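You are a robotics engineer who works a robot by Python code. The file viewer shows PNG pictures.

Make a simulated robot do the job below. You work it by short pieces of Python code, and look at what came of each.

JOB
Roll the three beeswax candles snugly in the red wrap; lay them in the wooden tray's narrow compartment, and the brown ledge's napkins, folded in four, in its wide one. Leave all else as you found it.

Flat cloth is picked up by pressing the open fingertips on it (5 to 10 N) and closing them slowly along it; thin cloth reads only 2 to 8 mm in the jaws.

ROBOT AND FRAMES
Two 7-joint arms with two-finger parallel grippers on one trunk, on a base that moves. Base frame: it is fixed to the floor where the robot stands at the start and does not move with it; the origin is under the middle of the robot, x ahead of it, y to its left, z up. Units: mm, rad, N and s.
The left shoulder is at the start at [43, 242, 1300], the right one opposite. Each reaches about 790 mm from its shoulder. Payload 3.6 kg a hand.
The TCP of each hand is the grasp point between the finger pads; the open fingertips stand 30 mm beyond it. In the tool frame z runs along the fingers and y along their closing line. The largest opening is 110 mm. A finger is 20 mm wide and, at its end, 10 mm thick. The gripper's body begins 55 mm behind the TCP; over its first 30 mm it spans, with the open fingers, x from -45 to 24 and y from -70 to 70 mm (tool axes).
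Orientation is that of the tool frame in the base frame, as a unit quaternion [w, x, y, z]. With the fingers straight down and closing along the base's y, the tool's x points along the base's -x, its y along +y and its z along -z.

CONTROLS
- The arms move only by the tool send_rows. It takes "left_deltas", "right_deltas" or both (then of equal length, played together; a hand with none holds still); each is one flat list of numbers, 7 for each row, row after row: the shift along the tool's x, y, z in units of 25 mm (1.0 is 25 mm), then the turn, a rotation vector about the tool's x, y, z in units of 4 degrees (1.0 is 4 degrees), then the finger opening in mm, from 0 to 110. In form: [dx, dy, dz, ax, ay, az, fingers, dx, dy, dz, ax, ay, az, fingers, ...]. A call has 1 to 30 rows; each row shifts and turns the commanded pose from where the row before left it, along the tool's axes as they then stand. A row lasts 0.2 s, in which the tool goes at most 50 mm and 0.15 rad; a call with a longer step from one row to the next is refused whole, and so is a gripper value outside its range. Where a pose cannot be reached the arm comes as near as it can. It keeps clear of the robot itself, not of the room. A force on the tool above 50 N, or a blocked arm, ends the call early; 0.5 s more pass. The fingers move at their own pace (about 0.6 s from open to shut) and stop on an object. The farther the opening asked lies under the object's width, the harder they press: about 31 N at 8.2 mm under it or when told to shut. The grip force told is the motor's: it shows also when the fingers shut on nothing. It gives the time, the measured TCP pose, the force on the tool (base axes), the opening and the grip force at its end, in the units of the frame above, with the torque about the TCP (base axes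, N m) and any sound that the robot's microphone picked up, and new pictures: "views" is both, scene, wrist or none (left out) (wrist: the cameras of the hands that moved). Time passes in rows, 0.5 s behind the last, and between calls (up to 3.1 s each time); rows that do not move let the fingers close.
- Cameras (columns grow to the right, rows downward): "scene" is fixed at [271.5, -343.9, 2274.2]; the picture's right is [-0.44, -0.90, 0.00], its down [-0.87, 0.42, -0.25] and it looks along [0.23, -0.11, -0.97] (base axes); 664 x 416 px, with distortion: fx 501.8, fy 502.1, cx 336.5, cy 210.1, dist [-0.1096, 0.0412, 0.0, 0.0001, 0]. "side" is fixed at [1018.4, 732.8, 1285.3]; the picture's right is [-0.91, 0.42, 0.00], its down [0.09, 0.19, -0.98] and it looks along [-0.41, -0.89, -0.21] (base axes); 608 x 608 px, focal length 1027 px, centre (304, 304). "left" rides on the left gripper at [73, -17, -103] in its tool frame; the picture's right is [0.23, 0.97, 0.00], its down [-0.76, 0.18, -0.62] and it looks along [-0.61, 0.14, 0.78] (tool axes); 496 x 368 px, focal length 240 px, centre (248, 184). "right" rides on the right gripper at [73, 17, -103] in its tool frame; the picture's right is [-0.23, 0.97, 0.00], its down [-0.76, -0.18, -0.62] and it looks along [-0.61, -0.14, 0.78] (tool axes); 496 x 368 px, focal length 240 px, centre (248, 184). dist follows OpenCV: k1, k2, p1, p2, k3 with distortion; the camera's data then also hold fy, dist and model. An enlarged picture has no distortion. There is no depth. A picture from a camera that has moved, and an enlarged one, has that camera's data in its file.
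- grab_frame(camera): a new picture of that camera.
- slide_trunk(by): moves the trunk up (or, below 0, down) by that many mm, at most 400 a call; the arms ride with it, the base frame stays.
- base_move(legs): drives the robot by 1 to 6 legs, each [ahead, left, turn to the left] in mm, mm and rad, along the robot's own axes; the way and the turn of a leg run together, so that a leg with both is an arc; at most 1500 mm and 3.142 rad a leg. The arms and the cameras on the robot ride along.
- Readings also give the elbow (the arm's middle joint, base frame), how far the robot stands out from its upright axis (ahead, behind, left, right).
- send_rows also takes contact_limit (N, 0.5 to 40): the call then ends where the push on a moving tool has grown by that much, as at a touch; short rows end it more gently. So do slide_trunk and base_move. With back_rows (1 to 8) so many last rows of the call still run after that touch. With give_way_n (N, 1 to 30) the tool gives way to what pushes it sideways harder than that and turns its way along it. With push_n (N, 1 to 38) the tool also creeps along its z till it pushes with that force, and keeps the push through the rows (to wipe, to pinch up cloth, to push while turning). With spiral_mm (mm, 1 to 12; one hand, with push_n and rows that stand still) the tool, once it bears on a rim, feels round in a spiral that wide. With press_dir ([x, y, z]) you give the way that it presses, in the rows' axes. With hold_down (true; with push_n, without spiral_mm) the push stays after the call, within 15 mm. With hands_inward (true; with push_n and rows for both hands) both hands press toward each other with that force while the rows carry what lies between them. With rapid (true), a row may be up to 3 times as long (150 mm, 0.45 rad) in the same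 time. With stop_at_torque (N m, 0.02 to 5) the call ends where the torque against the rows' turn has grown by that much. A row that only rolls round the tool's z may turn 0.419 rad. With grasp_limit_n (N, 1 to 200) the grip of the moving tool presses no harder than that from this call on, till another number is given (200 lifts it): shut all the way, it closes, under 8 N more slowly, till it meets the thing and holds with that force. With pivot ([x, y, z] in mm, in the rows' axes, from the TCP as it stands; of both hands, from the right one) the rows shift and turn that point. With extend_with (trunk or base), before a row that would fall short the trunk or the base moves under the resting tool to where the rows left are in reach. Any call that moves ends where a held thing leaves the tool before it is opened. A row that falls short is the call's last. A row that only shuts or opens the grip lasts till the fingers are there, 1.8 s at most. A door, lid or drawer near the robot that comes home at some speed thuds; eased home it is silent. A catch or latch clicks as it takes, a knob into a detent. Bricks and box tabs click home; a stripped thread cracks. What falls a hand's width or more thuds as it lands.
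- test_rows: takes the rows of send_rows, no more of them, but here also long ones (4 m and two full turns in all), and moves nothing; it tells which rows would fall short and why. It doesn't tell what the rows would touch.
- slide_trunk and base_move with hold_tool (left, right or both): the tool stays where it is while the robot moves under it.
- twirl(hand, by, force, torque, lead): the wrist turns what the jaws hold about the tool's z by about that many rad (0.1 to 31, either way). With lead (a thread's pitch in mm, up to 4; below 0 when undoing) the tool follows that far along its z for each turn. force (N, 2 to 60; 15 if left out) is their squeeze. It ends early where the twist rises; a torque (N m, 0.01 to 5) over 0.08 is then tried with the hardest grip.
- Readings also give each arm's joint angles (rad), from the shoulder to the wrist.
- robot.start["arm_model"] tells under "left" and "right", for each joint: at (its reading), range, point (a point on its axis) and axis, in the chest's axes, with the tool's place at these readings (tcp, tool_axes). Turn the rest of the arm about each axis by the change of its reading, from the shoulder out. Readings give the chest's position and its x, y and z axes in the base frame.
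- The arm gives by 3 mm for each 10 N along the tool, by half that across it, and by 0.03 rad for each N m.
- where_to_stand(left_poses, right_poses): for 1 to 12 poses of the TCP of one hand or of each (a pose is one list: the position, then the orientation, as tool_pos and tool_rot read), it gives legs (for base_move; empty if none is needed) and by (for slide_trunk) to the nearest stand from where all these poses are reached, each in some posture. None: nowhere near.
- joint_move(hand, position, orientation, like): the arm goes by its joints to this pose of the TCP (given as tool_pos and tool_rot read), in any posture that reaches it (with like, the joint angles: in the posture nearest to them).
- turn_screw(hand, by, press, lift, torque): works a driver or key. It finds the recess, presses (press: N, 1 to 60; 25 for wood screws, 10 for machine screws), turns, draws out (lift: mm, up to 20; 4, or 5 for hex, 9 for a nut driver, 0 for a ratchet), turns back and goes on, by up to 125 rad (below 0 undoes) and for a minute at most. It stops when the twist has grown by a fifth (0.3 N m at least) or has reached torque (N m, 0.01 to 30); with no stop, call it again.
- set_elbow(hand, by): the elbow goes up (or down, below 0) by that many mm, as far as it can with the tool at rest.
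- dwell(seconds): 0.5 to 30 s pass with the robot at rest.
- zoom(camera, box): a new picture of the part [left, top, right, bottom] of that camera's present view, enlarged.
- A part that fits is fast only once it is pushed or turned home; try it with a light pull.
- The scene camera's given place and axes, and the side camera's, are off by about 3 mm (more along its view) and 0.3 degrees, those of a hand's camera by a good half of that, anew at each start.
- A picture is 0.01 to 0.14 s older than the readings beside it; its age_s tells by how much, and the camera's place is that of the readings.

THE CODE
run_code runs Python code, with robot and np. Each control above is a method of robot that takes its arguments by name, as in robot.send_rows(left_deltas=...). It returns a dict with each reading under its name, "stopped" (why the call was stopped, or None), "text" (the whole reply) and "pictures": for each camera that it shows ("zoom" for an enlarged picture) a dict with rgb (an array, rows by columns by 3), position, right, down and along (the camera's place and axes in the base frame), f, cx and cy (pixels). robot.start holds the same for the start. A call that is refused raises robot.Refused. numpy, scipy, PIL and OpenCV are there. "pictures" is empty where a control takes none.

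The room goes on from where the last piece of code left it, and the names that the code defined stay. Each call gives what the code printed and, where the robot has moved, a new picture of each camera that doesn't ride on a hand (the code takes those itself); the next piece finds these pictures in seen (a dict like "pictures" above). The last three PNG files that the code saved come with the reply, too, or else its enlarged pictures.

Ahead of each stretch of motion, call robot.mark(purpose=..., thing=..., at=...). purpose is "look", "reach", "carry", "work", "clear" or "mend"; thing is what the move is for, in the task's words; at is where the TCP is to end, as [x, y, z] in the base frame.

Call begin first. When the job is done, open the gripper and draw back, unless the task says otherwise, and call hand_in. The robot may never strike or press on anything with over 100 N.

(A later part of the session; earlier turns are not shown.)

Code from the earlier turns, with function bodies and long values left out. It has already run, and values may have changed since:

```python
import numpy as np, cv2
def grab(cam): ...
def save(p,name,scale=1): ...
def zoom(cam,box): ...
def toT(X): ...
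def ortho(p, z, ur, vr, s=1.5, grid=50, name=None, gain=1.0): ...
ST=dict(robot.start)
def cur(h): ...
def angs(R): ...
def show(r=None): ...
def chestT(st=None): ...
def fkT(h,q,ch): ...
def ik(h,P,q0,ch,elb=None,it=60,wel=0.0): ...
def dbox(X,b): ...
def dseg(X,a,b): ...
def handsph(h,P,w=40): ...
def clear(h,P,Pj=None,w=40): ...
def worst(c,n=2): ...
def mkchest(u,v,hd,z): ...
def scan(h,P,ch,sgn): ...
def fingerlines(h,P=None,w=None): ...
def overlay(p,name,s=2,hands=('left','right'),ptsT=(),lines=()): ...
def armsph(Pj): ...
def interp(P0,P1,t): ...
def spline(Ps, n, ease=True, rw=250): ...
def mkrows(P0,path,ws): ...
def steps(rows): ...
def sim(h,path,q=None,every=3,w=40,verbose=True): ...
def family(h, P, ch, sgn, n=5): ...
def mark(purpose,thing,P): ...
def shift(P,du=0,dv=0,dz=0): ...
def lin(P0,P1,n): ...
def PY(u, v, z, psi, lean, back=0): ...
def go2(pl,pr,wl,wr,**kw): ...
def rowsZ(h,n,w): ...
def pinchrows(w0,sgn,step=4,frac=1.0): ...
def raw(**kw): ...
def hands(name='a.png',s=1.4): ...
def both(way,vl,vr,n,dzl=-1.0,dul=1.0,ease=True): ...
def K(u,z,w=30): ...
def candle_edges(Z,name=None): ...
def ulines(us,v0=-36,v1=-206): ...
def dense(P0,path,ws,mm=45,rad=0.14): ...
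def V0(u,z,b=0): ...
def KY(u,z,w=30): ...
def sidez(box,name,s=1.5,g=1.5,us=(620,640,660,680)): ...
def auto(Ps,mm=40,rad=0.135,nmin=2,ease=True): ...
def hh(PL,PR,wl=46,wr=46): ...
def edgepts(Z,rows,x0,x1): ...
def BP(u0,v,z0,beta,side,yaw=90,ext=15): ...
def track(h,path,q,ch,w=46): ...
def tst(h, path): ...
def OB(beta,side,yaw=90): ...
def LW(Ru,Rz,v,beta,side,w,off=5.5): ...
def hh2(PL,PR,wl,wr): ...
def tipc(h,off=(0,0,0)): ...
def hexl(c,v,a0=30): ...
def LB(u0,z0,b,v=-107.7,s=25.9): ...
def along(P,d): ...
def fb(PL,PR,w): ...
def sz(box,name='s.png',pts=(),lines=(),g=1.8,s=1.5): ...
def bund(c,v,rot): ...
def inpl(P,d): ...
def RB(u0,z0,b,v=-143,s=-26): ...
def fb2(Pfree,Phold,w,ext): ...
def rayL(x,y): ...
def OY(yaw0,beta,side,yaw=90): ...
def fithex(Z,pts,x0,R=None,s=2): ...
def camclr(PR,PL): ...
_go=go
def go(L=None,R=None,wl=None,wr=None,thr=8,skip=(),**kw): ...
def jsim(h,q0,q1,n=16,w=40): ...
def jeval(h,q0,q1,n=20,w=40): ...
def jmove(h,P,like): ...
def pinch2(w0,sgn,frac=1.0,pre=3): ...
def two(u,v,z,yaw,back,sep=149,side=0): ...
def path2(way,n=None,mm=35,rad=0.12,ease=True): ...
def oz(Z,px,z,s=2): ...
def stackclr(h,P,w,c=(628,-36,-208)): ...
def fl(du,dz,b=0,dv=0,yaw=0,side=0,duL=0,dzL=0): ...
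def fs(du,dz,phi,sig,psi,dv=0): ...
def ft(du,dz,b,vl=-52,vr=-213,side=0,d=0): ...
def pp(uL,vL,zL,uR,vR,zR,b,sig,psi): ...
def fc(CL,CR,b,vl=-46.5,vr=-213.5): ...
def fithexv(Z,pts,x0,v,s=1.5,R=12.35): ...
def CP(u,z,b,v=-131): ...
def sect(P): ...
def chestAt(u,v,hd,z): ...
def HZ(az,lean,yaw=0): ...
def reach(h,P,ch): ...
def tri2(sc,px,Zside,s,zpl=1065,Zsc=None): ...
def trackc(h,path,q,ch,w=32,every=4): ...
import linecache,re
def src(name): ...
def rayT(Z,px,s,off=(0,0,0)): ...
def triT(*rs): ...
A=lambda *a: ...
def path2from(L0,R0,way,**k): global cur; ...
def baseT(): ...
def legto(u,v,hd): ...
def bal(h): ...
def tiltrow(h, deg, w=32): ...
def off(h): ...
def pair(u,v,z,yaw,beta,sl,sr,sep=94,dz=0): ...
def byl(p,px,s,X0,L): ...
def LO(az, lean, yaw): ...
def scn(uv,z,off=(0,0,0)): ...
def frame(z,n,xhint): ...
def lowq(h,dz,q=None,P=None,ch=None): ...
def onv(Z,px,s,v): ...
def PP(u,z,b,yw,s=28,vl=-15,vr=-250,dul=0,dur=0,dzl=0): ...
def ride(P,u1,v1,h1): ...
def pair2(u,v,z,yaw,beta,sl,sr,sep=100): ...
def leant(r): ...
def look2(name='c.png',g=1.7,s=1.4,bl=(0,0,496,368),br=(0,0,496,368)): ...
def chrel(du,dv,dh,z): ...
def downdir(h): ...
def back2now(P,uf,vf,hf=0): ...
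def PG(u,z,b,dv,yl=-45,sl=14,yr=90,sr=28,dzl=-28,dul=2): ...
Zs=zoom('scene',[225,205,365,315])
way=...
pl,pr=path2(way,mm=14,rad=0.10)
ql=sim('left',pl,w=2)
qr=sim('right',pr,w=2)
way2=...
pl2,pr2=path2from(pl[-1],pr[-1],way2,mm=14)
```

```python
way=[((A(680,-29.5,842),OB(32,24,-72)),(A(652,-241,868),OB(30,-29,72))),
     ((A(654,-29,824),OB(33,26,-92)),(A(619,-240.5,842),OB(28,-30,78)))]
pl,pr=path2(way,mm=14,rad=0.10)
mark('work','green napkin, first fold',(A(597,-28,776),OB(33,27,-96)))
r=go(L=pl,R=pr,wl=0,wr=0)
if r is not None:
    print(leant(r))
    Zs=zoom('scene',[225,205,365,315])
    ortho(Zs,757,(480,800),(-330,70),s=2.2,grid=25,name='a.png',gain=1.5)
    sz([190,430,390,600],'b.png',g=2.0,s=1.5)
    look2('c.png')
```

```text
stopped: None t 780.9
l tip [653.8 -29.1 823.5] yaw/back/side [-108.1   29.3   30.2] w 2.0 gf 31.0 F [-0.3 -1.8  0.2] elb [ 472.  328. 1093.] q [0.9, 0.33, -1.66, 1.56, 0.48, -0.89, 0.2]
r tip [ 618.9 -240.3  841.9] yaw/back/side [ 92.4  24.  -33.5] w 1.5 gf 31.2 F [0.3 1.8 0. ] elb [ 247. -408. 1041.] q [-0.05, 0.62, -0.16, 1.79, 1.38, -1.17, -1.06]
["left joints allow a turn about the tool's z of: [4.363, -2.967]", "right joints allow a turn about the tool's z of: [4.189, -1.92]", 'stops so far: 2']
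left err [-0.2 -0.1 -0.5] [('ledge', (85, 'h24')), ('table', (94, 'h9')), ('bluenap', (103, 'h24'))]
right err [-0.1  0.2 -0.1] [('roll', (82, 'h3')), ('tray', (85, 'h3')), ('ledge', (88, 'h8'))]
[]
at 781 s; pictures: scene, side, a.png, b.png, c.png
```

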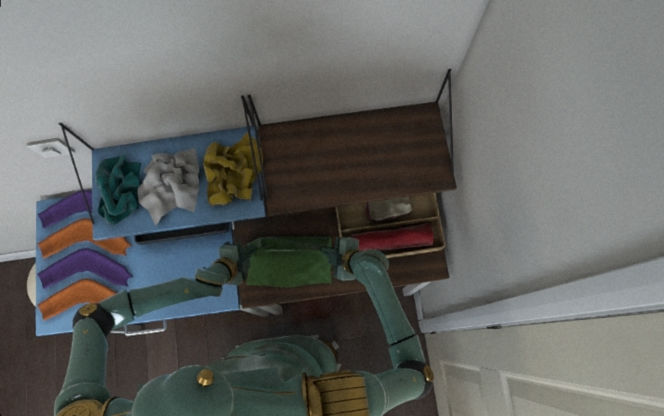

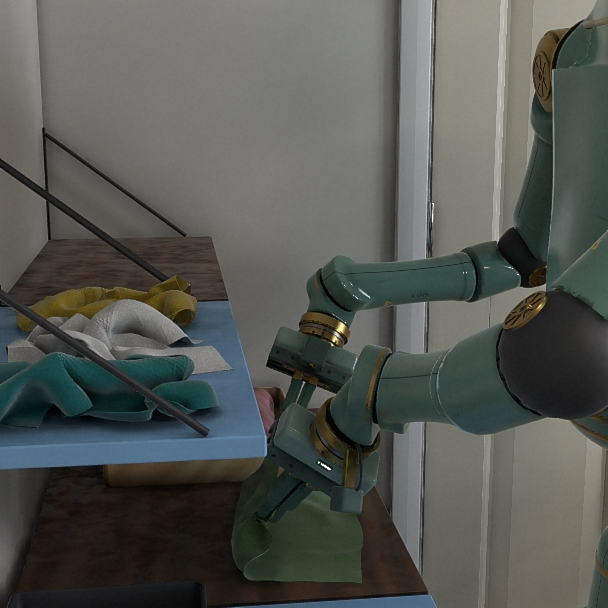

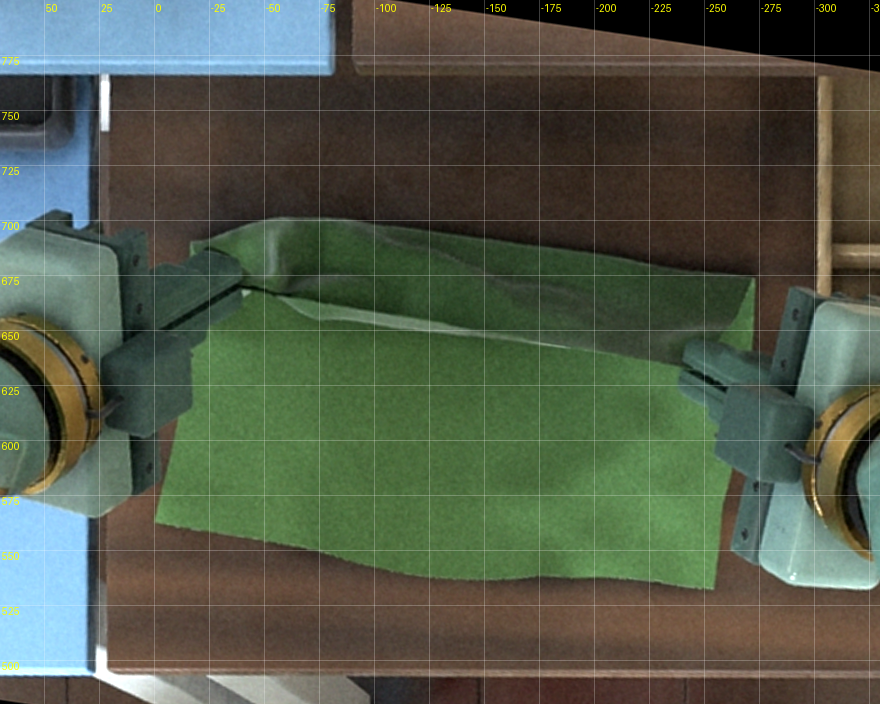

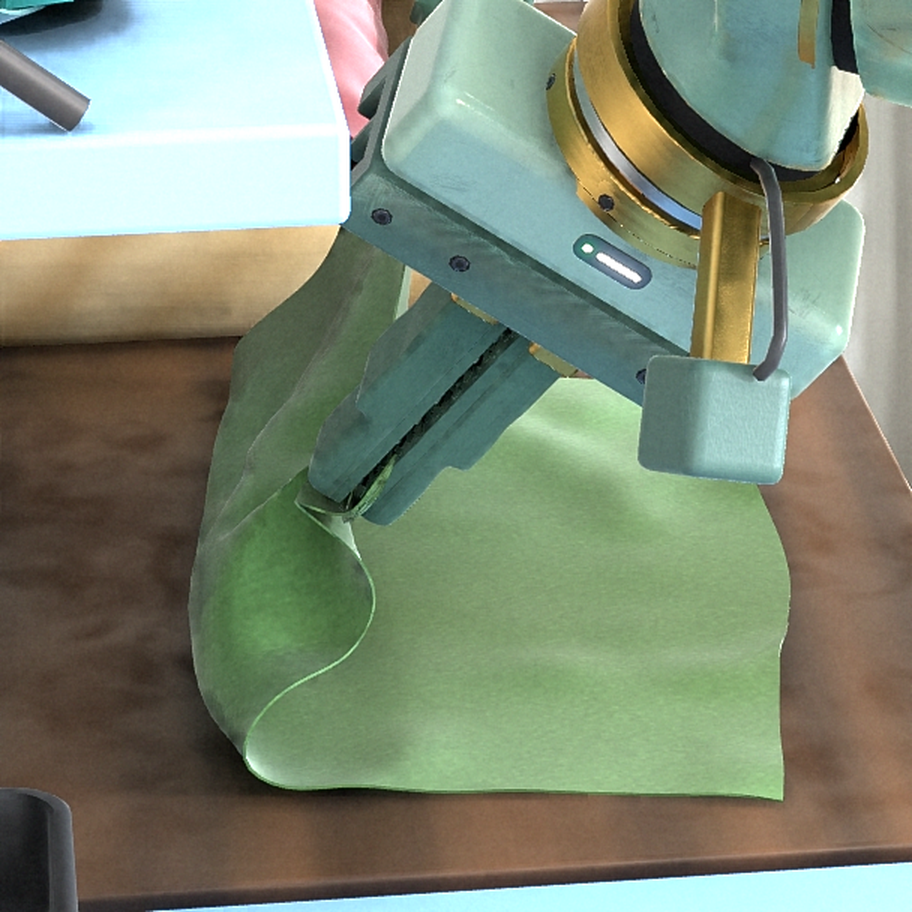

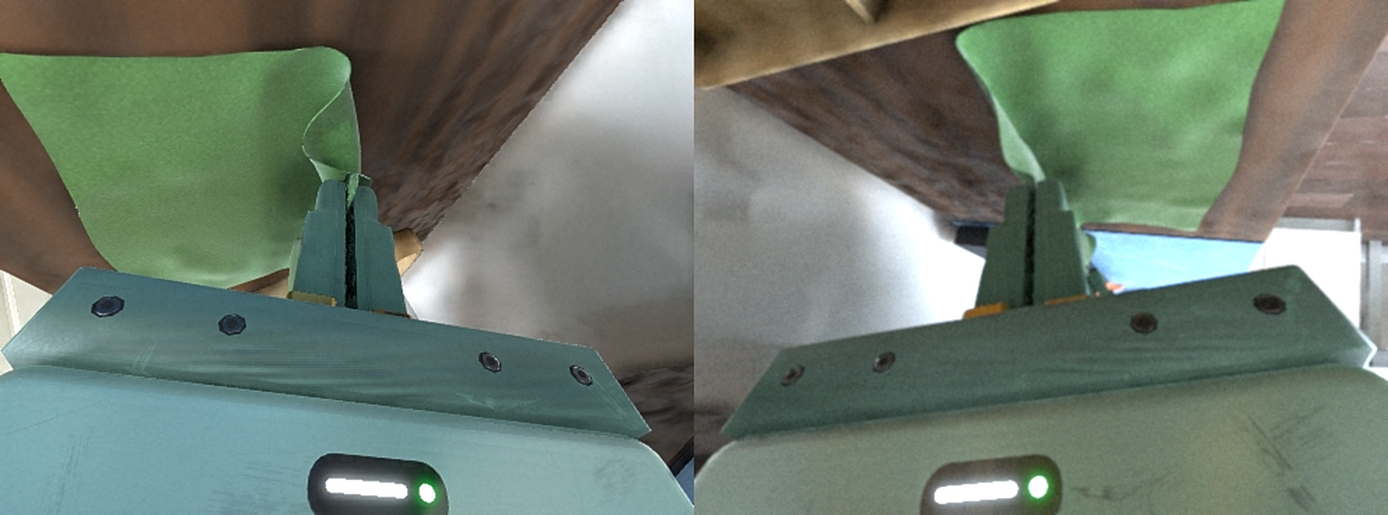

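```python
way2=[((A(622,-29.5,800),OB(35,27,-96)),(A(582,-240,807),OB(25,-30,80))),((A(596,-29.5,779),OB(36,27,-98)),(A(554,-239.5,779),OB(24,-30,80)))]
pl,pr=path2(way2,mm=14,rad=0.10)
r=go(L=pl,R=pr,wl=0,wr=0)
if r is not None:
    print(leant(r))
    Zs=zoom('scene',[225,205,365,315])
    ortho(Zs,757,(480,800),(-330,70),s=2.2,grid=25,name='a.png',gain=1.5)
    sz([200,450,390,608],'b.png',g=2.0,s=1.5)
    look2('c.png')
```

```text
stopped: None t 783.0
l tip [595.9 -29.6 779.2] yaw/back/side [-116.1   31.1   32. ] w 2.0 gf 30.5 F [-0.4 -1.8  0.1] elb [ 436.  330. 1060.] q [0.74, 0.34, -1.71, 1.57, 0.16, -0.88, 0.26]
r tip [ 554.2 -239.6  778.8] yaw/back/side [ 93.   21.  -32.5] w 1.5 gf 31.0 F [0.4 1.9 0.1] elb [ 203. -397. 1039.] q [-0.22, 0.58, -0.15, 1.74, 1.34, -1.06, -1.25]
["left joints allow a turn about the tool's z of: [4.189, -2.967]", "right joints allow a turn about the tool's z of: [4.363, -1.92]", 'stops so far: 2']
left err [-0.1 -0.1  0.2] [('table', (44, 'h9')), ('bin', (146, 'h25')), ('ledge', (161, 'h26'))]
right err [ 0.2 -0.1 -0.2] [('roll', (51, 'h9')), ('tray', (53, 'h27')), ('table', (66, 'h25'))]
[]
at 783 s; pictures: scene, side, a.png, b.png, c.png
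```

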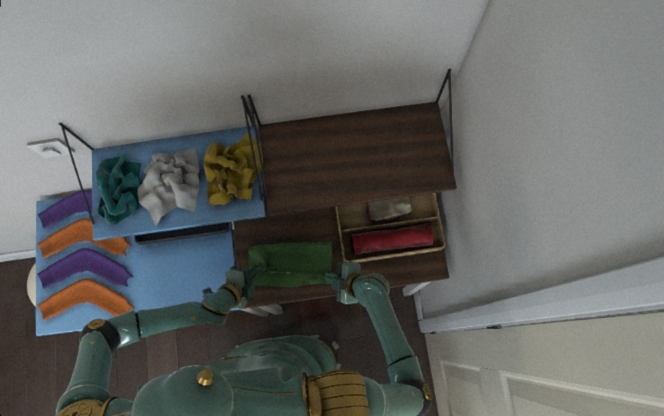

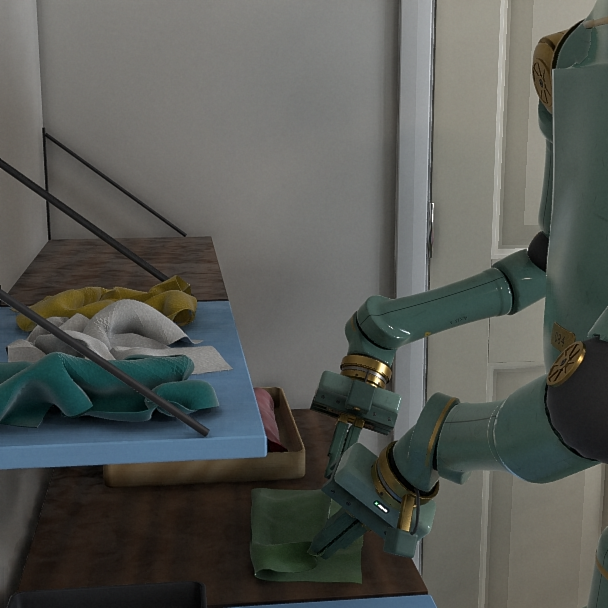

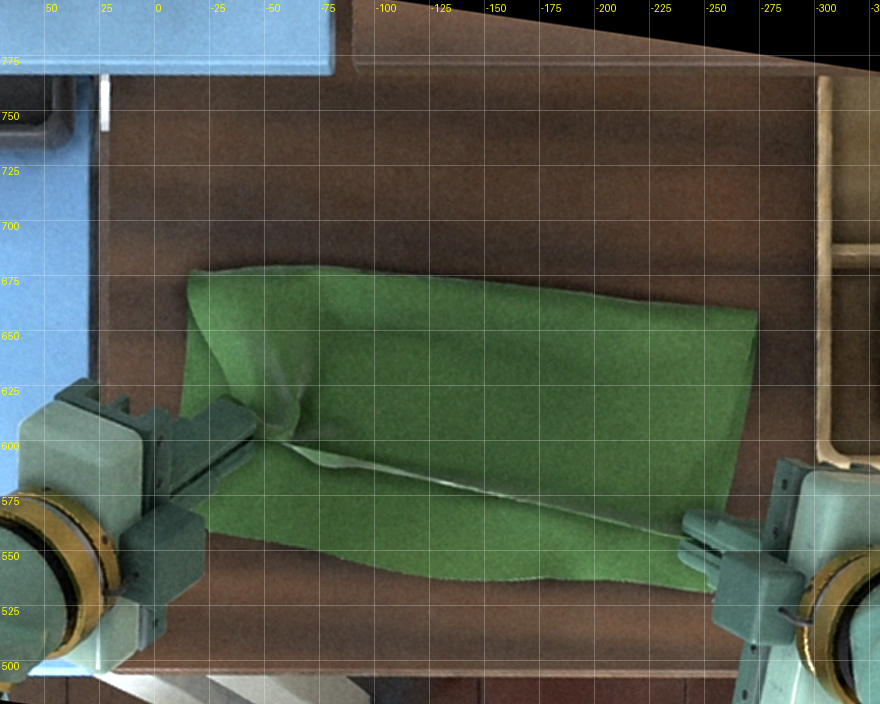

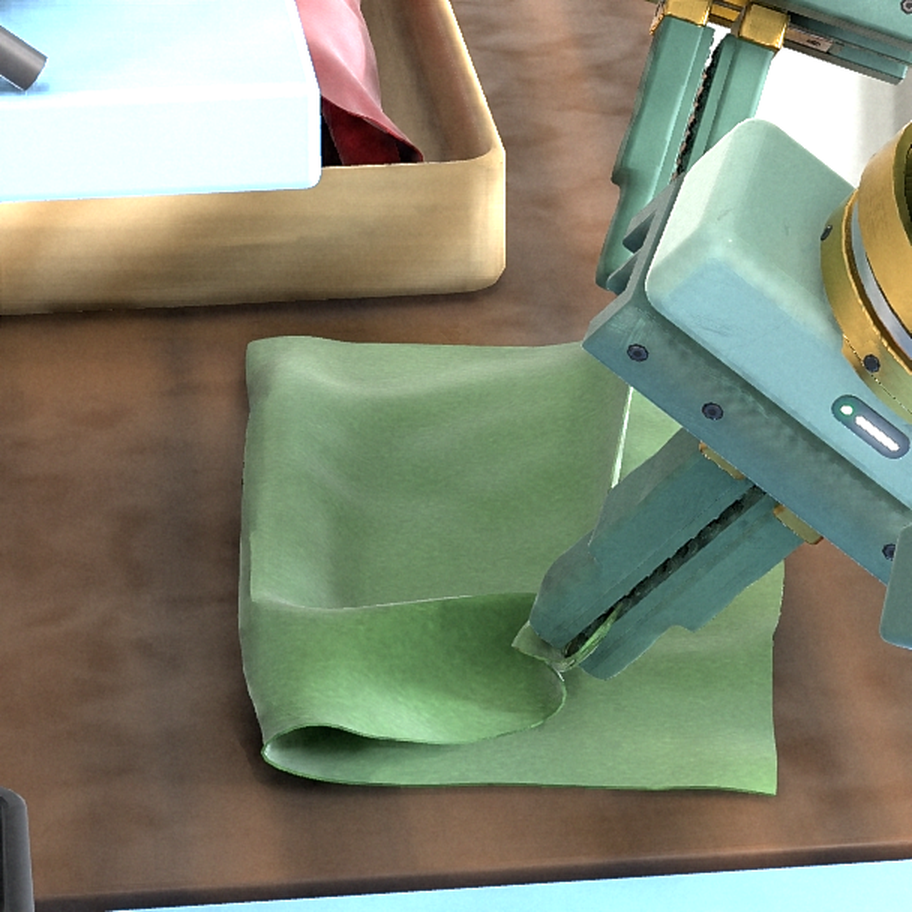

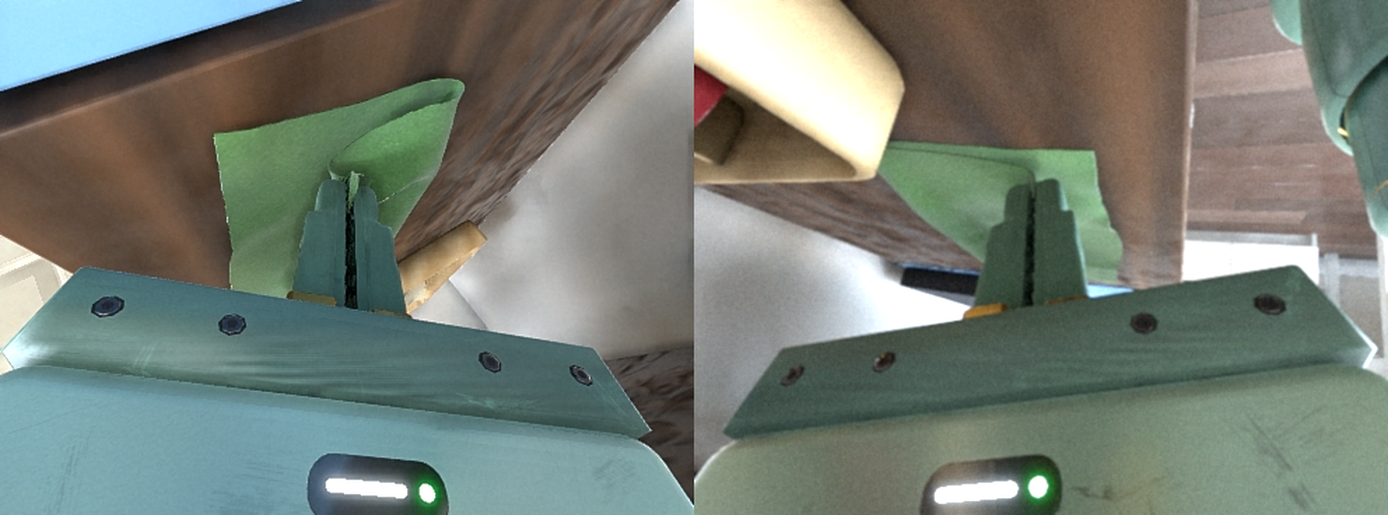

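```python
L1=(A(591,-29.5,777),OB(36,27,-98));R1=(A(548,-239.5,776),OB(24,-30,80))
pl,pr=path2([(L1,R1)],n=2)
L2=(A(578,-16,806),OB(32,26,-94));R2=(A(537,-252,806),OB(22,-28,82))
L3=(A(566,-10,845),OB(26,24,-84));R3=(A(530,-256,845),OB(20,-25,86))
pl2,pr2=path2from(L1,R1,[(L2,R2),(L3,R3)],mm=18)
Lp=pl+[L1]*2+pl2;Rp=pr+[R1]*2+pr2
wl=[0,0]+[20]*(len(Lp)-2);wr=[0,0]+[18]*(len(Rp)-2)
print(len(Lp));sim('left',Lp,w=20,verbose=False);sim('right',Rp,w=20,verbose=False)
print(src('_go'))
```

```text
10
left min [('table', (41, 'h9', 1)), ('ledge', (127, 'h24', 9)), ('bluenap', (142, 'h24', 9)), ('bin', (148, 'h25', 0))]
right min [('roll', (51, 'h9', 0)), ('tray', (52, 'h9', 1)), ('table', (65, 'h3', 1)), ('wallR', (140, 'a9', 9))]
None
at 783 s; pictures: none, as the robot has not moved
```

```python
print(src('mkrows'))
import inspect
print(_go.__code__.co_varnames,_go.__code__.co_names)
print(np.array(mkrows(cur('left'),Lp,wl)).reshape(-1,7).round(2))
```

```text
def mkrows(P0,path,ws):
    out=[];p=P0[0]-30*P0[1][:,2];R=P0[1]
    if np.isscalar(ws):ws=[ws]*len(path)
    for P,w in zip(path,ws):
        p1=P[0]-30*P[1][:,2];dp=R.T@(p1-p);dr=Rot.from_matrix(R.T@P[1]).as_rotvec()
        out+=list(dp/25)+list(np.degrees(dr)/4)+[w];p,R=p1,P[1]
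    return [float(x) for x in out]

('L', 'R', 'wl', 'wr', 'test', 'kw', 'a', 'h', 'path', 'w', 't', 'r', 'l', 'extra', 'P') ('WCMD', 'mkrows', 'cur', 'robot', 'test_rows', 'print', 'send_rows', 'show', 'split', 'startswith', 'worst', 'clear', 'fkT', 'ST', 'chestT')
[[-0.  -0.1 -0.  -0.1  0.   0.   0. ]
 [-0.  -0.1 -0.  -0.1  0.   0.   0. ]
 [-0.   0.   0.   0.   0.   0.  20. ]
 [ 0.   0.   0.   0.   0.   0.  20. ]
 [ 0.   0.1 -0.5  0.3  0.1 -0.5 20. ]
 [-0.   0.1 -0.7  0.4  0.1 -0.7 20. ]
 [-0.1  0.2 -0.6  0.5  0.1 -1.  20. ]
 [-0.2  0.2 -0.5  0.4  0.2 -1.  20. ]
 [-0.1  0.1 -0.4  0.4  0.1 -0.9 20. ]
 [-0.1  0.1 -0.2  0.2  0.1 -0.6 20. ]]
at 783 s; pictures: none, as the robot has not moved
```

```python
mark('clear','green napkin, first fold',L3)
r=go(L=Lp,R=Rp,wl=wl,wr=wr)
if r is not None:
    print(leant(r))
    Zs=zoom('scene',[225,205,365,315])
    ortho(Zs,757,(480,800),(-330,70),s=2.2,grid=25,name='a.png',gain=1.5)
    sz([200,450,390,608],'b.png',g=2.0,s=1.5)
    look2('c.png')
```

```text
stopped: None t 785.7
l tip [565.2  -8.5 844.2] yaw/back/side [-95.1  24.   26.2] w 20.0 gf 0.1 F [-0.1 -0.4  0. ] elb [ 438.  363. 1075.] q [0.77, 0.45, -1.58, 1.9, 0.58, -1.22, 0.42]
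r tip [ 529.6 -255.7  845.3] yaw/back/side [ 94.2  17.7 -26. ] w 17.5 gf 0.0 F [0.  0.6 0.2] elb [ 191. -441. 1074.] q [-0.3, 0.75, -0.1, 2.05, 1.3, -1.25, -0.93]
["left joints allow a turn about the tool's z of: [4.538, -3.142]", "right joints allow a turn about the tool's z of: [4.189, -2.269]", 'stops so far: 2']
left err [-0.8  1.5 -0.8] [('ledge', (129, 'h24')), ('table', (129, 'h9')), ('bluenap', (144, 'h24'))]
right err [-0.4  0.3  0.3] [('roll', (123, 'h9')), ('tray', (125, 'h27')), ('wallR', (140, 'a9'))]
[]
at 786 s; pictures: scene, side, a.png, b.png, c.png
```

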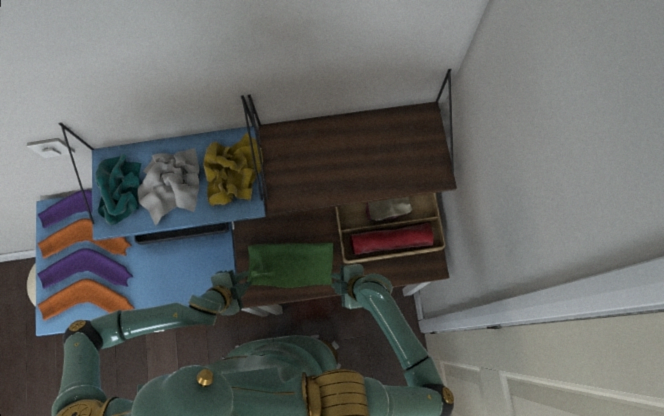

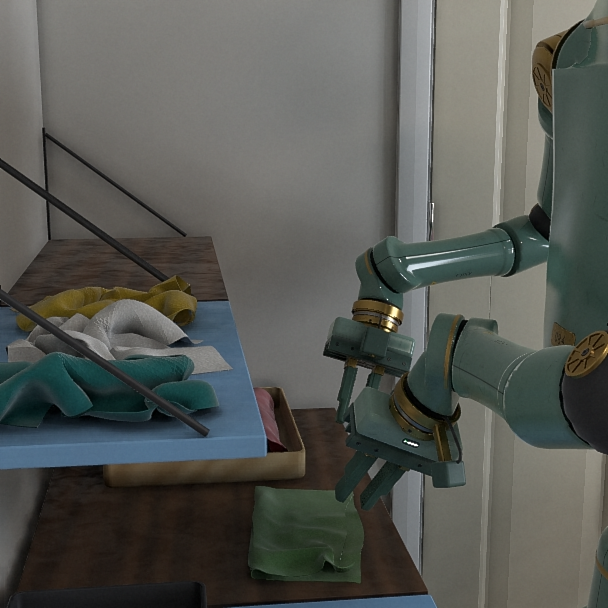

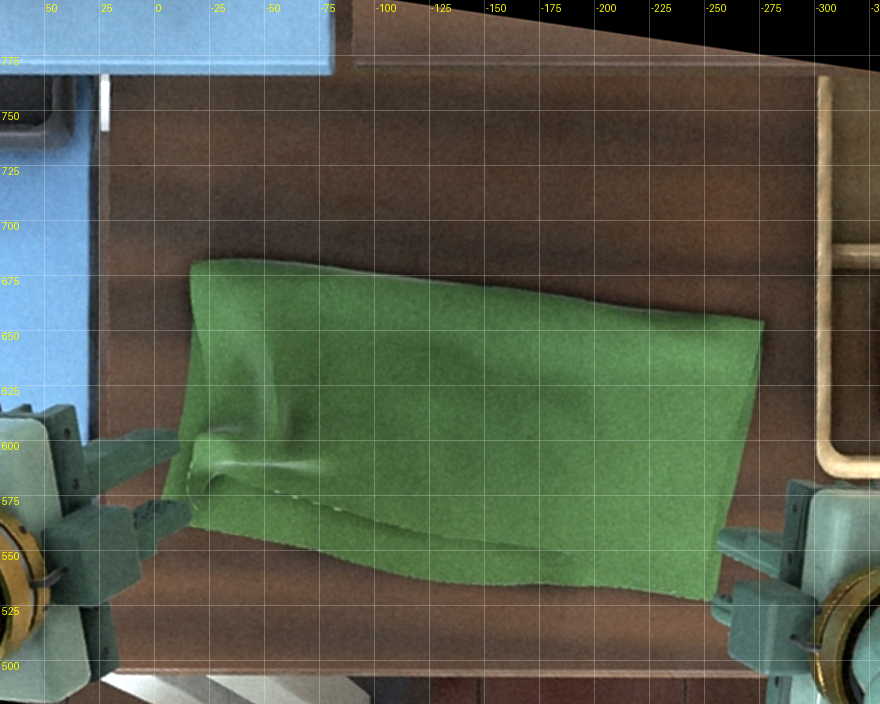

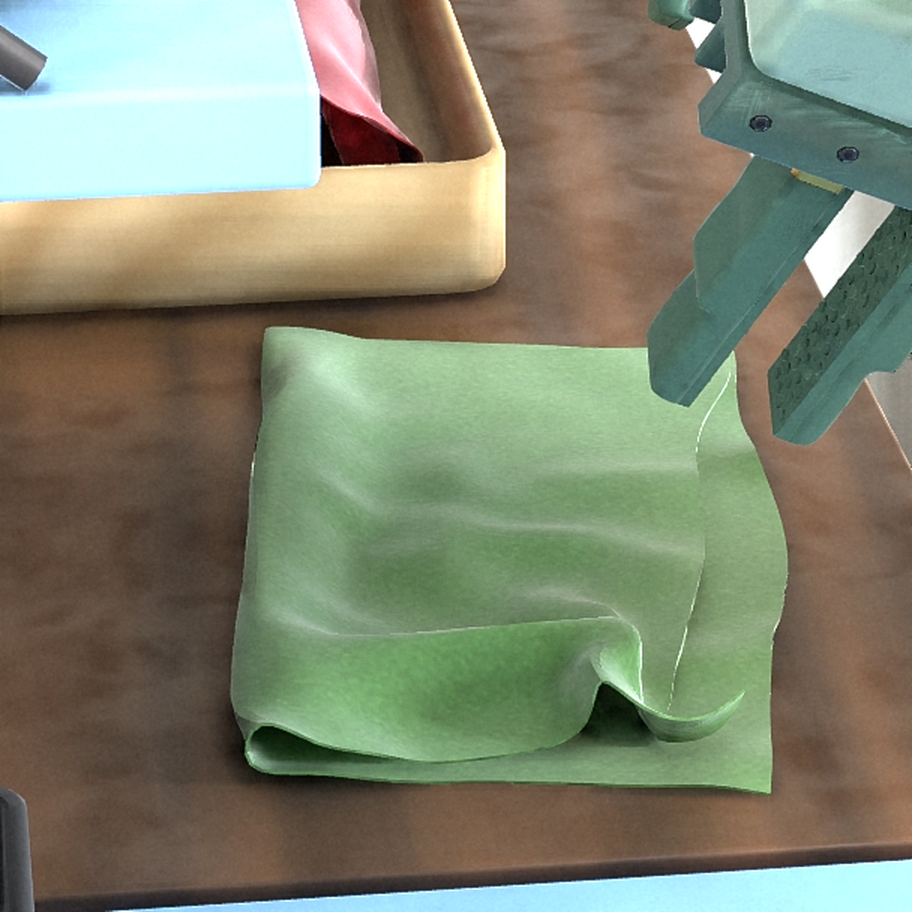

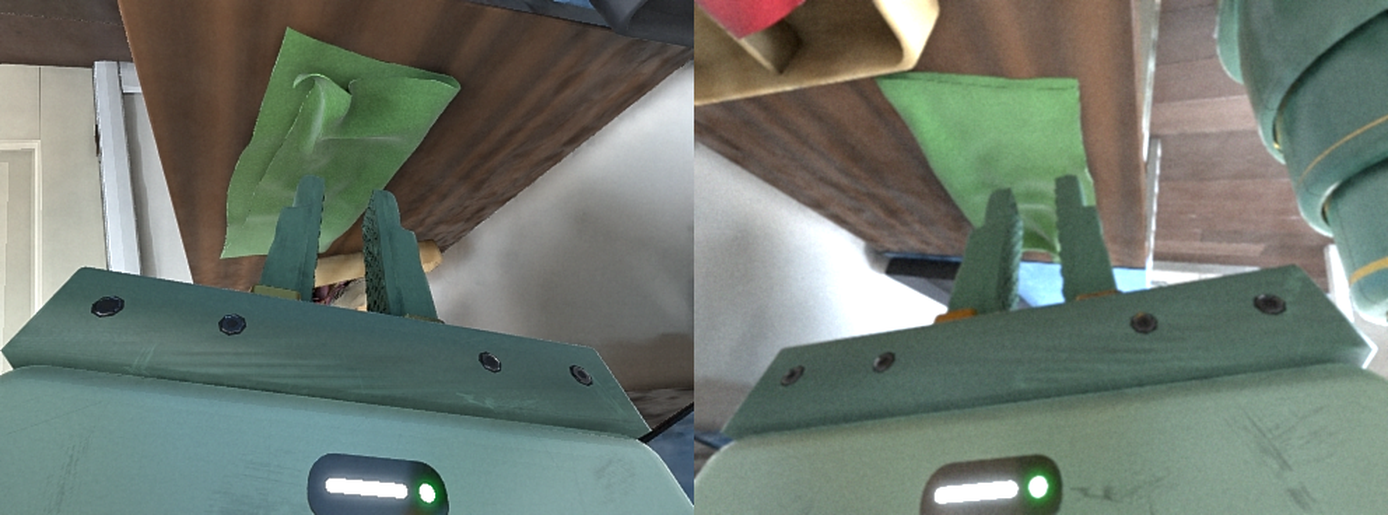

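```python
print(src('src'))
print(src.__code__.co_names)
print(src('legto'));print(src('baseT'));print(src('chestAt'));print(src('pinchrows'));print(src('lowq'));print(src('trackc'));print(src('hh2'));print(src('oz'));print(src('tiltrow'));print(src('clear'))
```

```text
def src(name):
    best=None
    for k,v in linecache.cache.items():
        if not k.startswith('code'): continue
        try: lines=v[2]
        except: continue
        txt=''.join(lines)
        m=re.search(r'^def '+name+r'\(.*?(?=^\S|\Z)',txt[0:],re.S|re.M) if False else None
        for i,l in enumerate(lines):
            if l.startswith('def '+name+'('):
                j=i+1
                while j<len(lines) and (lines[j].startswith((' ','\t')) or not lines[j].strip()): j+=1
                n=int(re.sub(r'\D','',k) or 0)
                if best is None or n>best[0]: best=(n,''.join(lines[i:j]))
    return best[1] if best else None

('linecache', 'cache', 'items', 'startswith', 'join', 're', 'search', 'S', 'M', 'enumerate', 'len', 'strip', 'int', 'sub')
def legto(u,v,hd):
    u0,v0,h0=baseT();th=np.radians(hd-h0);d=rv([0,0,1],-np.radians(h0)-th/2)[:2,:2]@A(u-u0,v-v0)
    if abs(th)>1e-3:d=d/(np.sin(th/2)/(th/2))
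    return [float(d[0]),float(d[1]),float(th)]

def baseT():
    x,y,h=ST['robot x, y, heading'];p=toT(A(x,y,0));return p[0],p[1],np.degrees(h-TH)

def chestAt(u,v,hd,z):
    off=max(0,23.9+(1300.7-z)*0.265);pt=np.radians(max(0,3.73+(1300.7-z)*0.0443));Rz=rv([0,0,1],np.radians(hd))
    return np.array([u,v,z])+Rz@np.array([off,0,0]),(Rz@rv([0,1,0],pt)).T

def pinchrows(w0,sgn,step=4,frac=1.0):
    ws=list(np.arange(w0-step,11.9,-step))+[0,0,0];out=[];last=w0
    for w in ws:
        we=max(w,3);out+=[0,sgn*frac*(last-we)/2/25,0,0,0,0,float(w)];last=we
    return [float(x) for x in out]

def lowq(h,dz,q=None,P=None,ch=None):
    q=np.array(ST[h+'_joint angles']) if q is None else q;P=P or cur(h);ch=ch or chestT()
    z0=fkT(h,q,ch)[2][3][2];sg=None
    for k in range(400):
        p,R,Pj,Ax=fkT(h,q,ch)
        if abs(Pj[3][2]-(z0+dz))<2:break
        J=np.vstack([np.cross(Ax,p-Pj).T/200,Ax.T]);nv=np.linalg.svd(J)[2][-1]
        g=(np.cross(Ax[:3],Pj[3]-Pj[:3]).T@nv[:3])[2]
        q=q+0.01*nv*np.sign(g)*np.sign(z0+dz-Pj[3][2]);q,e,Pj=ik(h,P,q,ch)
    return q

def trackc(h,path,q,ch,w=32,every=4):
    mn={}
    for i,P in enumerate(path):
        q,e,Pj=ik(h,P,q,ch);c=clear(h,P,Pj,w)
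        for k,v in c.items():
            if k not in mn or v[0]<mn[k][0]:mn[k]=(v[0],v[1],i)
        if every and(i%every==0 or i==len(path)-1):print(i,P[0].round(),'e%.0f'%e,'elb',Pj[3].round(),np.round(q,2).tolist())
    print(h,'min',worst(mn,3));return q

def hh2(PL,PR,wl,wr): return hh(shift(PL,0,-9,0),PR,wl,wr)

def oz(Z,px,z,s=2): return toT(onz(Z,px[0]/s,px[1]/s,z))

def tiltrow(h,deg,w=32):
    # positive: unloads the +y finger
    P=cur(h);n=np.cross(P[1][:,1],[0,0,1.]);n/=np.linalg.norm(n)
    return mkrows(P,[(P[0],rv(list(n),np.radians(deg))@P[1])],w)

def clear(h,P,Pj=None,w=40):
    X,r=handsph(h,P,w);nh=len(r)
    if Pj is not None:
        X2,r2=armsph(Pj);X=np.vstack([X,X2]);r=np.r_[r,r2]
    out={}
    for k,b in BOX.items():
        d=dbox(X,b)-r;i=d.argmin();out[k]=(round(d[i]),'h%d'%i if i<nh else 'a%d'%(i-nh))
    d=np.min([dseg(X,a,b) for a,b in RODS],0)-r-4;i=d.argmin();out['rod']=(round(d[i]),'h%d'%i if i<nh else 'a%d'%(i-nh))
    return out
at 786 s; pictures: none, as the robot has not moved
```

```python
codes={int(re.sub(r'\D','',k) or 0):''.join(v[2]) for k,v in linecache.cache.items() if k.startswith('code') and len(v)>2}
print(max(codes),len(codes))
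for n in sorted(codes):
    t=codes[n]
    if n>250 and ('base_move' in t or 'slide_trunk' in t or 'push_n' in t or 'set_elbow' in t):
        print(n,[k for k in('base_move','slide_trunk','push_n','set_elbow','pair(') if k in t], re.findall(r"mark\('(\w+)','([^']*)'",t))
```

```text
380 381
251 ['push_n'] []
261 ['set_elbow'] [('clear', 'pink napkin')]
265 ['push_n'] [('mend', 'pink napkin, upper half out of line')]
266 ['push_n'] []
271 ['set_elbow'] [('reach', 'beige napkin on the brown ledge')]
272 ['slide_trunk'] []
296 ['set_elbow'] [('carry', 'beige napkin')]
297 ['base_move'] [('carry', 'beige napkin')]
304 ['base_move', 'slide_trunk'] [('reach', 'beige napkin')]
307 ['push_n'] [('reach', 'beige napkin')]
308 ['push_n'] [('work', 'beige napkin')]
311 ['set_elbow', 'pair('] [('mend', 'beige napkin')]
313 ['set_elbow'] [('mend', 'beige napkin')]
314 ['base_move'] [('mend', 'beige napkin')]
316 ['set_elbow', 'pair('] [('mend', 'beige napkin'), ('carry', 'beige napkin')]
319 ['base_move'] [('carry', 'beige napkin')]
337 ['slide_trunk', 'set_elbow'] [('clear', 'beige napkin'), ('reach', 'green napkin')]
340 ['push_n'] [('reach', 'green napkin, near-left corner')]
341 ['push_n'] [('work', 'green napkin, near-left corner')]
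343 ['push_n'] [('work', 'green napkin, near-left corner')]
346 ['base_move'] [('reach', 'green napkin')]
347 ['push_n'] [('reach', 'green napkin'), ('work', 'green napkin')]
348 ['push_n'] [('work', 'green napkin')]
349 ['push_n'] []
354 ['push_n'] []
355 ['push_n'] [('work', 'green napkin, near-left corner')]
358 ['base_move', 'set_elbow'] [('carry', 'green napkin'), ('carry', 'green napkin')]
359 ['base_move', 'set_elbow'] [('carry', 'green napkin')]
380 ['base_move', 'slide_trunk', 'push_n', 'set_elbow', 'pair('] []
at 786 s; pictures: none, as the robot has not moved
```

```python
print(baseT(),chestT()[0])
ub,vb,hb=baseT()
cc=chestT()[0];print('base from chest',cc[0]-23.9*np.cos(np.radians(hb)),cc[1])
leg=legto(ub-3,vb+2,-21);print(leg)
mark('reach','green napkin, second fold',(A(660,-143,764),OY(-5,17,1,180)))
r=robot.base_move(legs=[leg]);show(r);print(baseT(),leant(r))
if r['stopped'] is None and toT(ST['left_elbow'])[0]<570:
    r=robot.slide_trunk(by=-100,hold_tool='both');show(r);print(chestT()[0],leant(r))
Z=zoom('scene',[225,205,365,315]);ortho(Z,759,(480,720),(-310,40),s=3,grid=25,name='a.png',gain=1.6)
hands('c.png')
```

```text
(np.float64(202.30872900164445), np.float64(12.769814788758026), np.float64(-0.16169164905551742)) [ 228.5   11.9 1300.4]
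base from chest 204.61348870417834 11.85027321371608
[-3.334583989312747, 1.4229549886171857, -0.36369709126981126]
stopped: None t 787.3
l tip [ 531.9 -132.3  844.7] yaw/back/side [-114.2   13.9   32.4] w 20.0 gf 0.0 F [-0.4 -0.2  0. ] elb [ 544.  261. 1075.] q [0.77, 0.45, -1.58, 1.9, 0.58, -1.22, 0.42]
r tip [ 412.4 -350.9  845.8] yaw/back/side [ 73.8  25.5 -18.4] w 17.5 gf 0.1 F [0.3 0.5 0. ] elb [  31. -405. 1074.] q [-0.3, 0.75, -0.1, 2.05, 1.3, -1.25, -0.93]
(np.float64(202.91548849094943), np.float64(13.172111845841938), np.float64(-20.788172273765156)) []
stopped: None t 789.5
l tip [ 531.7 -132.9  845.3] yaw/back/side [-114.2   13.8   32.6] w 20.0 gf 0.0 F [-0.4 -0.5  0.1] elb [582. 251. 990.] q [0.9, 0.46, -1.48, 2.22, 0.84, -1.63, 0.58]
r tip [ 412.5 -351.2  846.2] yaw/back/side [ 73.7  25.6 -18.5] w 17.5 gf 0.0 F [0.2 0.5 0.2] elb [  30. -453. 1031.] q [-0.39, 0.95, 0.12, 2.38, 1.46, -1.35, -0.65]
[ 247.2   -3.1 1202. ] []
at 789 s; pictures: scene, side, a.png, c.png
```

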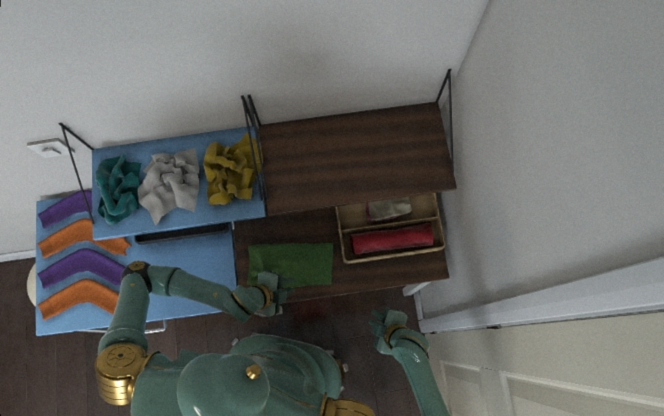

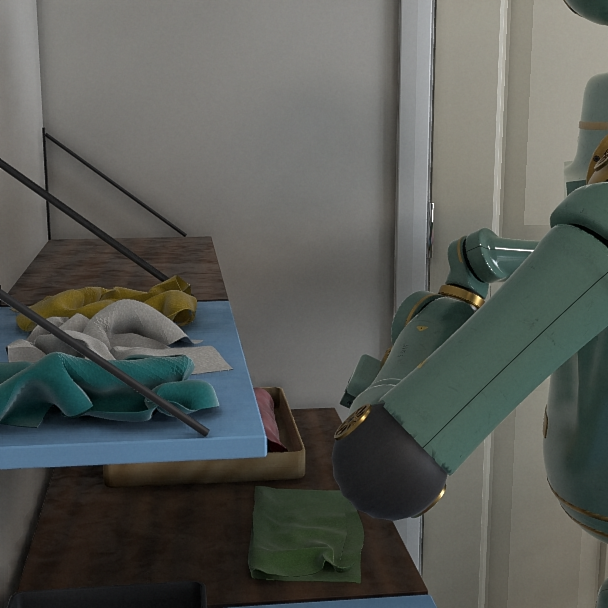

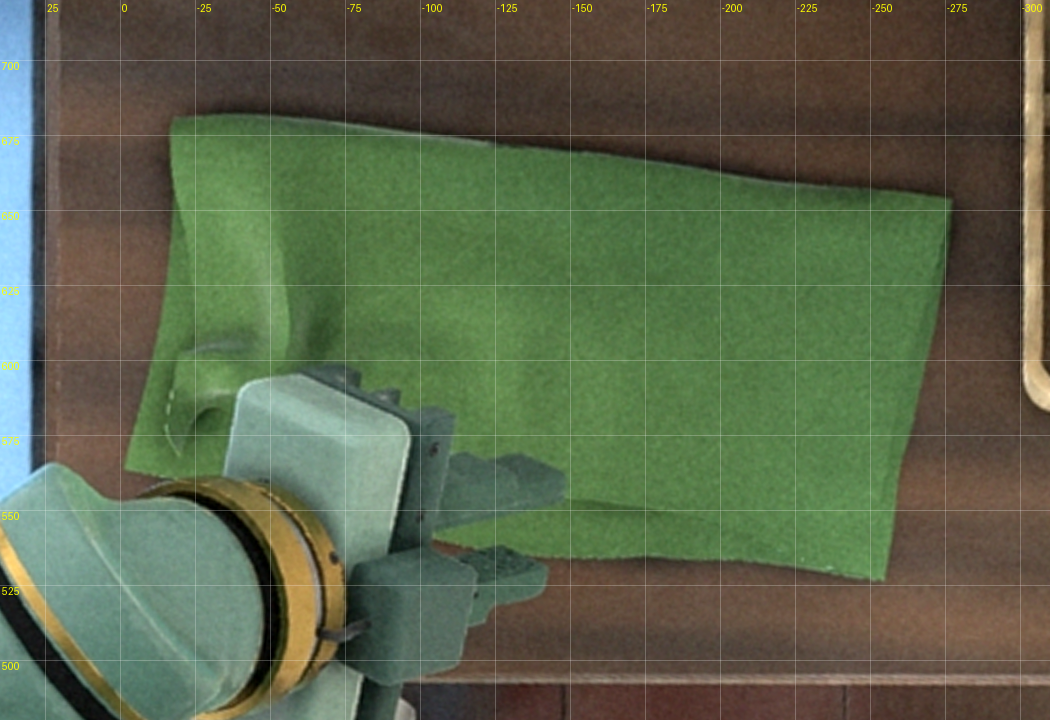

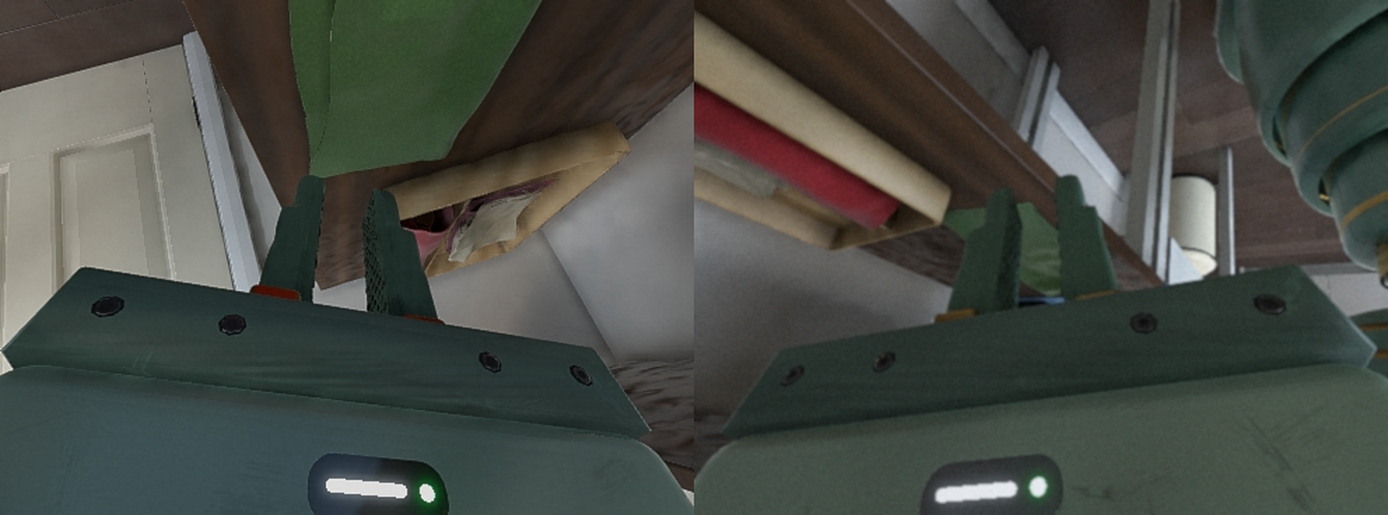

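```python
Lp=(A(555,-119.5,782),OY(-7.5,19,-0.8,0));Rp=(A(671,-144.5,782),OY(-7,16,1.1,180))
print(hh2(Lp,Rp,36,32))
wayA=[((A(542,-122,835),OY(-12,20,15,-45)),(A(540,-300,862),OY(-10,15,-20,112))),
((A(548,-119,812),OY(-7.5,19,3,-10)),(A(640,-215,830),OY(-7,15,-8,157))),(Lp,Rp)]
pl,pr=path2(wayA,mm=35,rad=0.13);print(len(pl),min(hh2(x,y,36,32)[0] for x,y in zip(pl,pr)))
ql=sim('left',pl,w=36,every=4);qr=sim('right',pr,w=32,every=4)
t=robot.test_rows(left_deltas=mkrows(cur('left'),pl,36),right_deltas=mkrows(cur('right'),pr,32));print(t['text'][:600])
```

```text
(22, 0, 0)
22 22
0 [ 532. -132.  845.] e0 elb [578. 249. 987.] [0.88, 0.46, -1.46, 2.22, 0.85, -1.66, 0.63] [('ledge', (68, 'a9')), ('bluenap', (83, 'a9'))]
4 [ 537. -127.  842.] e0 elb [563. 239. 970.] [0.81, 0.4, -1.38, 2.2, 0.92, -1.84, 0.95] [('ledge', (89, 'a9')), ('bluenap', (104, 'a9'))]
8 [ 542. -122.  836.] e0 elb [540. 221. 950.] [0.72, 0.32, -1.25, 2.14, 1.04, -2.06, 1.38] [('ledge', (118, 'a9')), ('bluenap', (134, 'a9'))]
12 [ 545. -120.  825.] e0 elb [508. 195. 929.] [0.62, 0.2, -1.17, 2.06, 1.07, -2.32, 1.83] [('table', (121, 'a9')), ('ledge', (154, 'h24'))]
16 [ 549. -119.  809.] e0 elb [475. 171. 915.] [0.53, 0.09, -1.08, 1.94, 1.05, -2.48, 2.14] [('table', (109, 'a9')), ('ledge', (160, 'h0'))]
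20 [ 554. -119.  787.] e0 elb [470. 167. 914.] [0.52, 0.07, -1.09, 1.85, 0.97, -2.41, 2.22] [('table', (101, 'h27')), ('tray', (149, 'h7'))]
21 [ 555. -120.  782.] e0 elb [470. 166. 914.] [0.52, 0.07, -1.09, 1.83, 0.96, -2.4, 2.23] [('table', (96, 'h27')), ('tray', (145, 'h7'))]
left min [('ledge', (68, 'a9', 0)), ('bluenap', (83, 'a9', 0)), ('table', (96, 'h27', 21)), ('rod', (128, 'a9', 0))]
0 [ 421. -349.  849.] e0 elb [  42. -460. 1030.] [-0.32, 0.97, 0.06, 2.37, 1.46, -1.37, -0.65] [('wallR', (120, 'a9')), ('frame', (147, 'h3'))]
4 [ 471. -333.  858.] e0 elb [ 113. -477. 1012.] [0.1, 0.95, -0.26, 2.28, 1.53, -1.54, -0.68] [('wallR', (103, 'a9')), ('frame', (152, 'h3'))]
8 [ 534. -303.  862.] e0 elb [ 205. -464.  987.] [0.48, 0.76, -0.53, 2.12, 1.58, -1.79, -0.79] [('wallR', (116, 'a9')), ('ledge', (135, 'h10'))]
12 [ 598. -260.  851.] e0 elb [ 290. -424.  975.] [0.7, 0.52, -0.75, 1.92, 1.48, -1.95, -1.09] [('ledge', (78, 'h10')), ('roll', (112, 'h28'))]
16 [ 645. -208.  826.] e0 elb [ 345. -374.  972.] [0.8, 0.3, -0.91, 1.72, 1.28, -1.96, -1.44] [('ledge', (40, 'h3')), ('roll', (100, 'h25'))]
20 [ 668. -155.  789.] e0 elb [ 380. -322.  974.] [0.86, 0.12, -1.09, 1.49, 1.09, -1.89, -1.66] [('ledge', (34, 'h0')), ('bluenap', (56, 'h0'))]
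21 [ 671. -144.  782.] e0 elb [ 385. -312.  975.] [0.87, 0.08, -1.12, 1.44, 1.06, -1.87, -1.7] [('ledge', (35, 'h0')), ('bluenap', (54, 'h0'))]
right min [('ledge', (34, 'h0', 20)), ('bluenap', (54, 'h0', 21)), ('rod', (78, 'h0', 21)), ('table', (97, 'h27', 21))]
every row is in reach
at 789 s; pictures: scene, side
```

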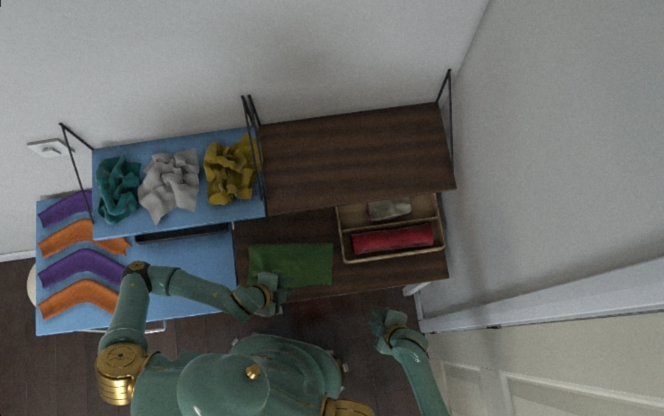

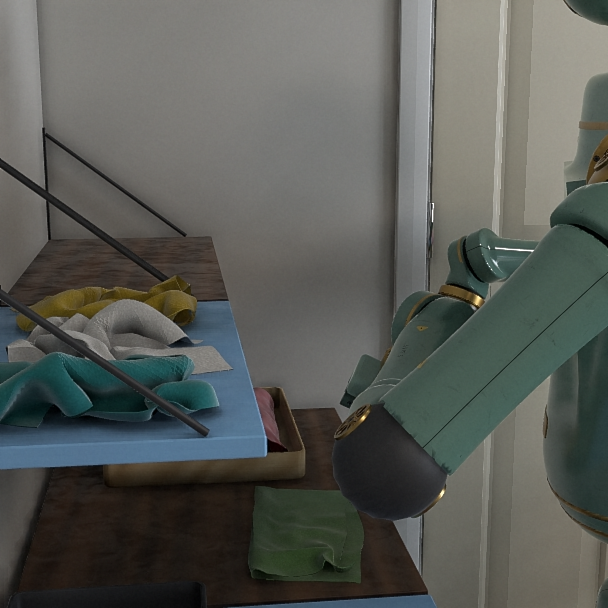

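```python
mark('reach','green napkin, second fold',pr[-1])
r=go(L=pl,R=pr,wl=36,wr=32,thr=12)
if r is not None:
    print(leant(r))
    pL=grab('left');pR=grab('right')
    ZL=zoom('left',[130,50,370,200]);ZR=zoom('right',[130,60,370,210])
    I1=ortho(ZL,758,(510,590),(-180,-60),s=5,grid=10,gain=1.5)
    I2=ortho(ZR,763,(635,715),(-205,-85),s=5,grid=10,gain=1.8)
    save(np.hstack([np.array(I1),np.array(I2)]),'a.png')
    I1=ortho(pL,758,(490,720),(-300,40),s=2,grid=50,gain=1.5);I2=ortho(pR,763,(490,720),(-300,40),s=2,grid=50,gain=1.8)
    save(np.hstack([np.array(I1),np.array(I2)]),'b.png')
    hands('c.png')
```

```text
stopped: None t 794.3
l tip [ 555.1 -119.8  781. ] yaw/back/side [-7.7 18.9  1.6] w 36.0 gf 0.0 F [-0.4 -0.5 -0.1] elb [469. 166. 912.] q [0.51, 0.06, -1.09, 1.83, 0.96, -2.41, 2.22]
r tip [ 670.8 -144.8  779.9] yaw/back/side [172.6  15.5   3.3] w 31.5 gf 0.1 F [0.5 0.7 0. ] elb [ 387. -314.  975.] q [0.88, 0.08, -1.13, 1.44, 1.07, -1.87, -1.69]
["left joints allow a turn about the tool's z of: [2.793, -1.047]", "right joints allow a turn about the tool's z of: [1.222, -1.396]", 'stops so far: 2']
left err [ 0.1 -0.3 -1. ] [('table', (95, 'h27')), ('tray', (144, 'h7')), ('ledge', (158, 'h0'))]
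right err [-0.2 -0.3 -2.1] [('ledge', (35, 'h0')), ('bluenap', (54, 'h0')), ('rod', (78, 'h0'))]
[]
at 794 s; pictures: scene, side, a.png, b.png, c.png
```

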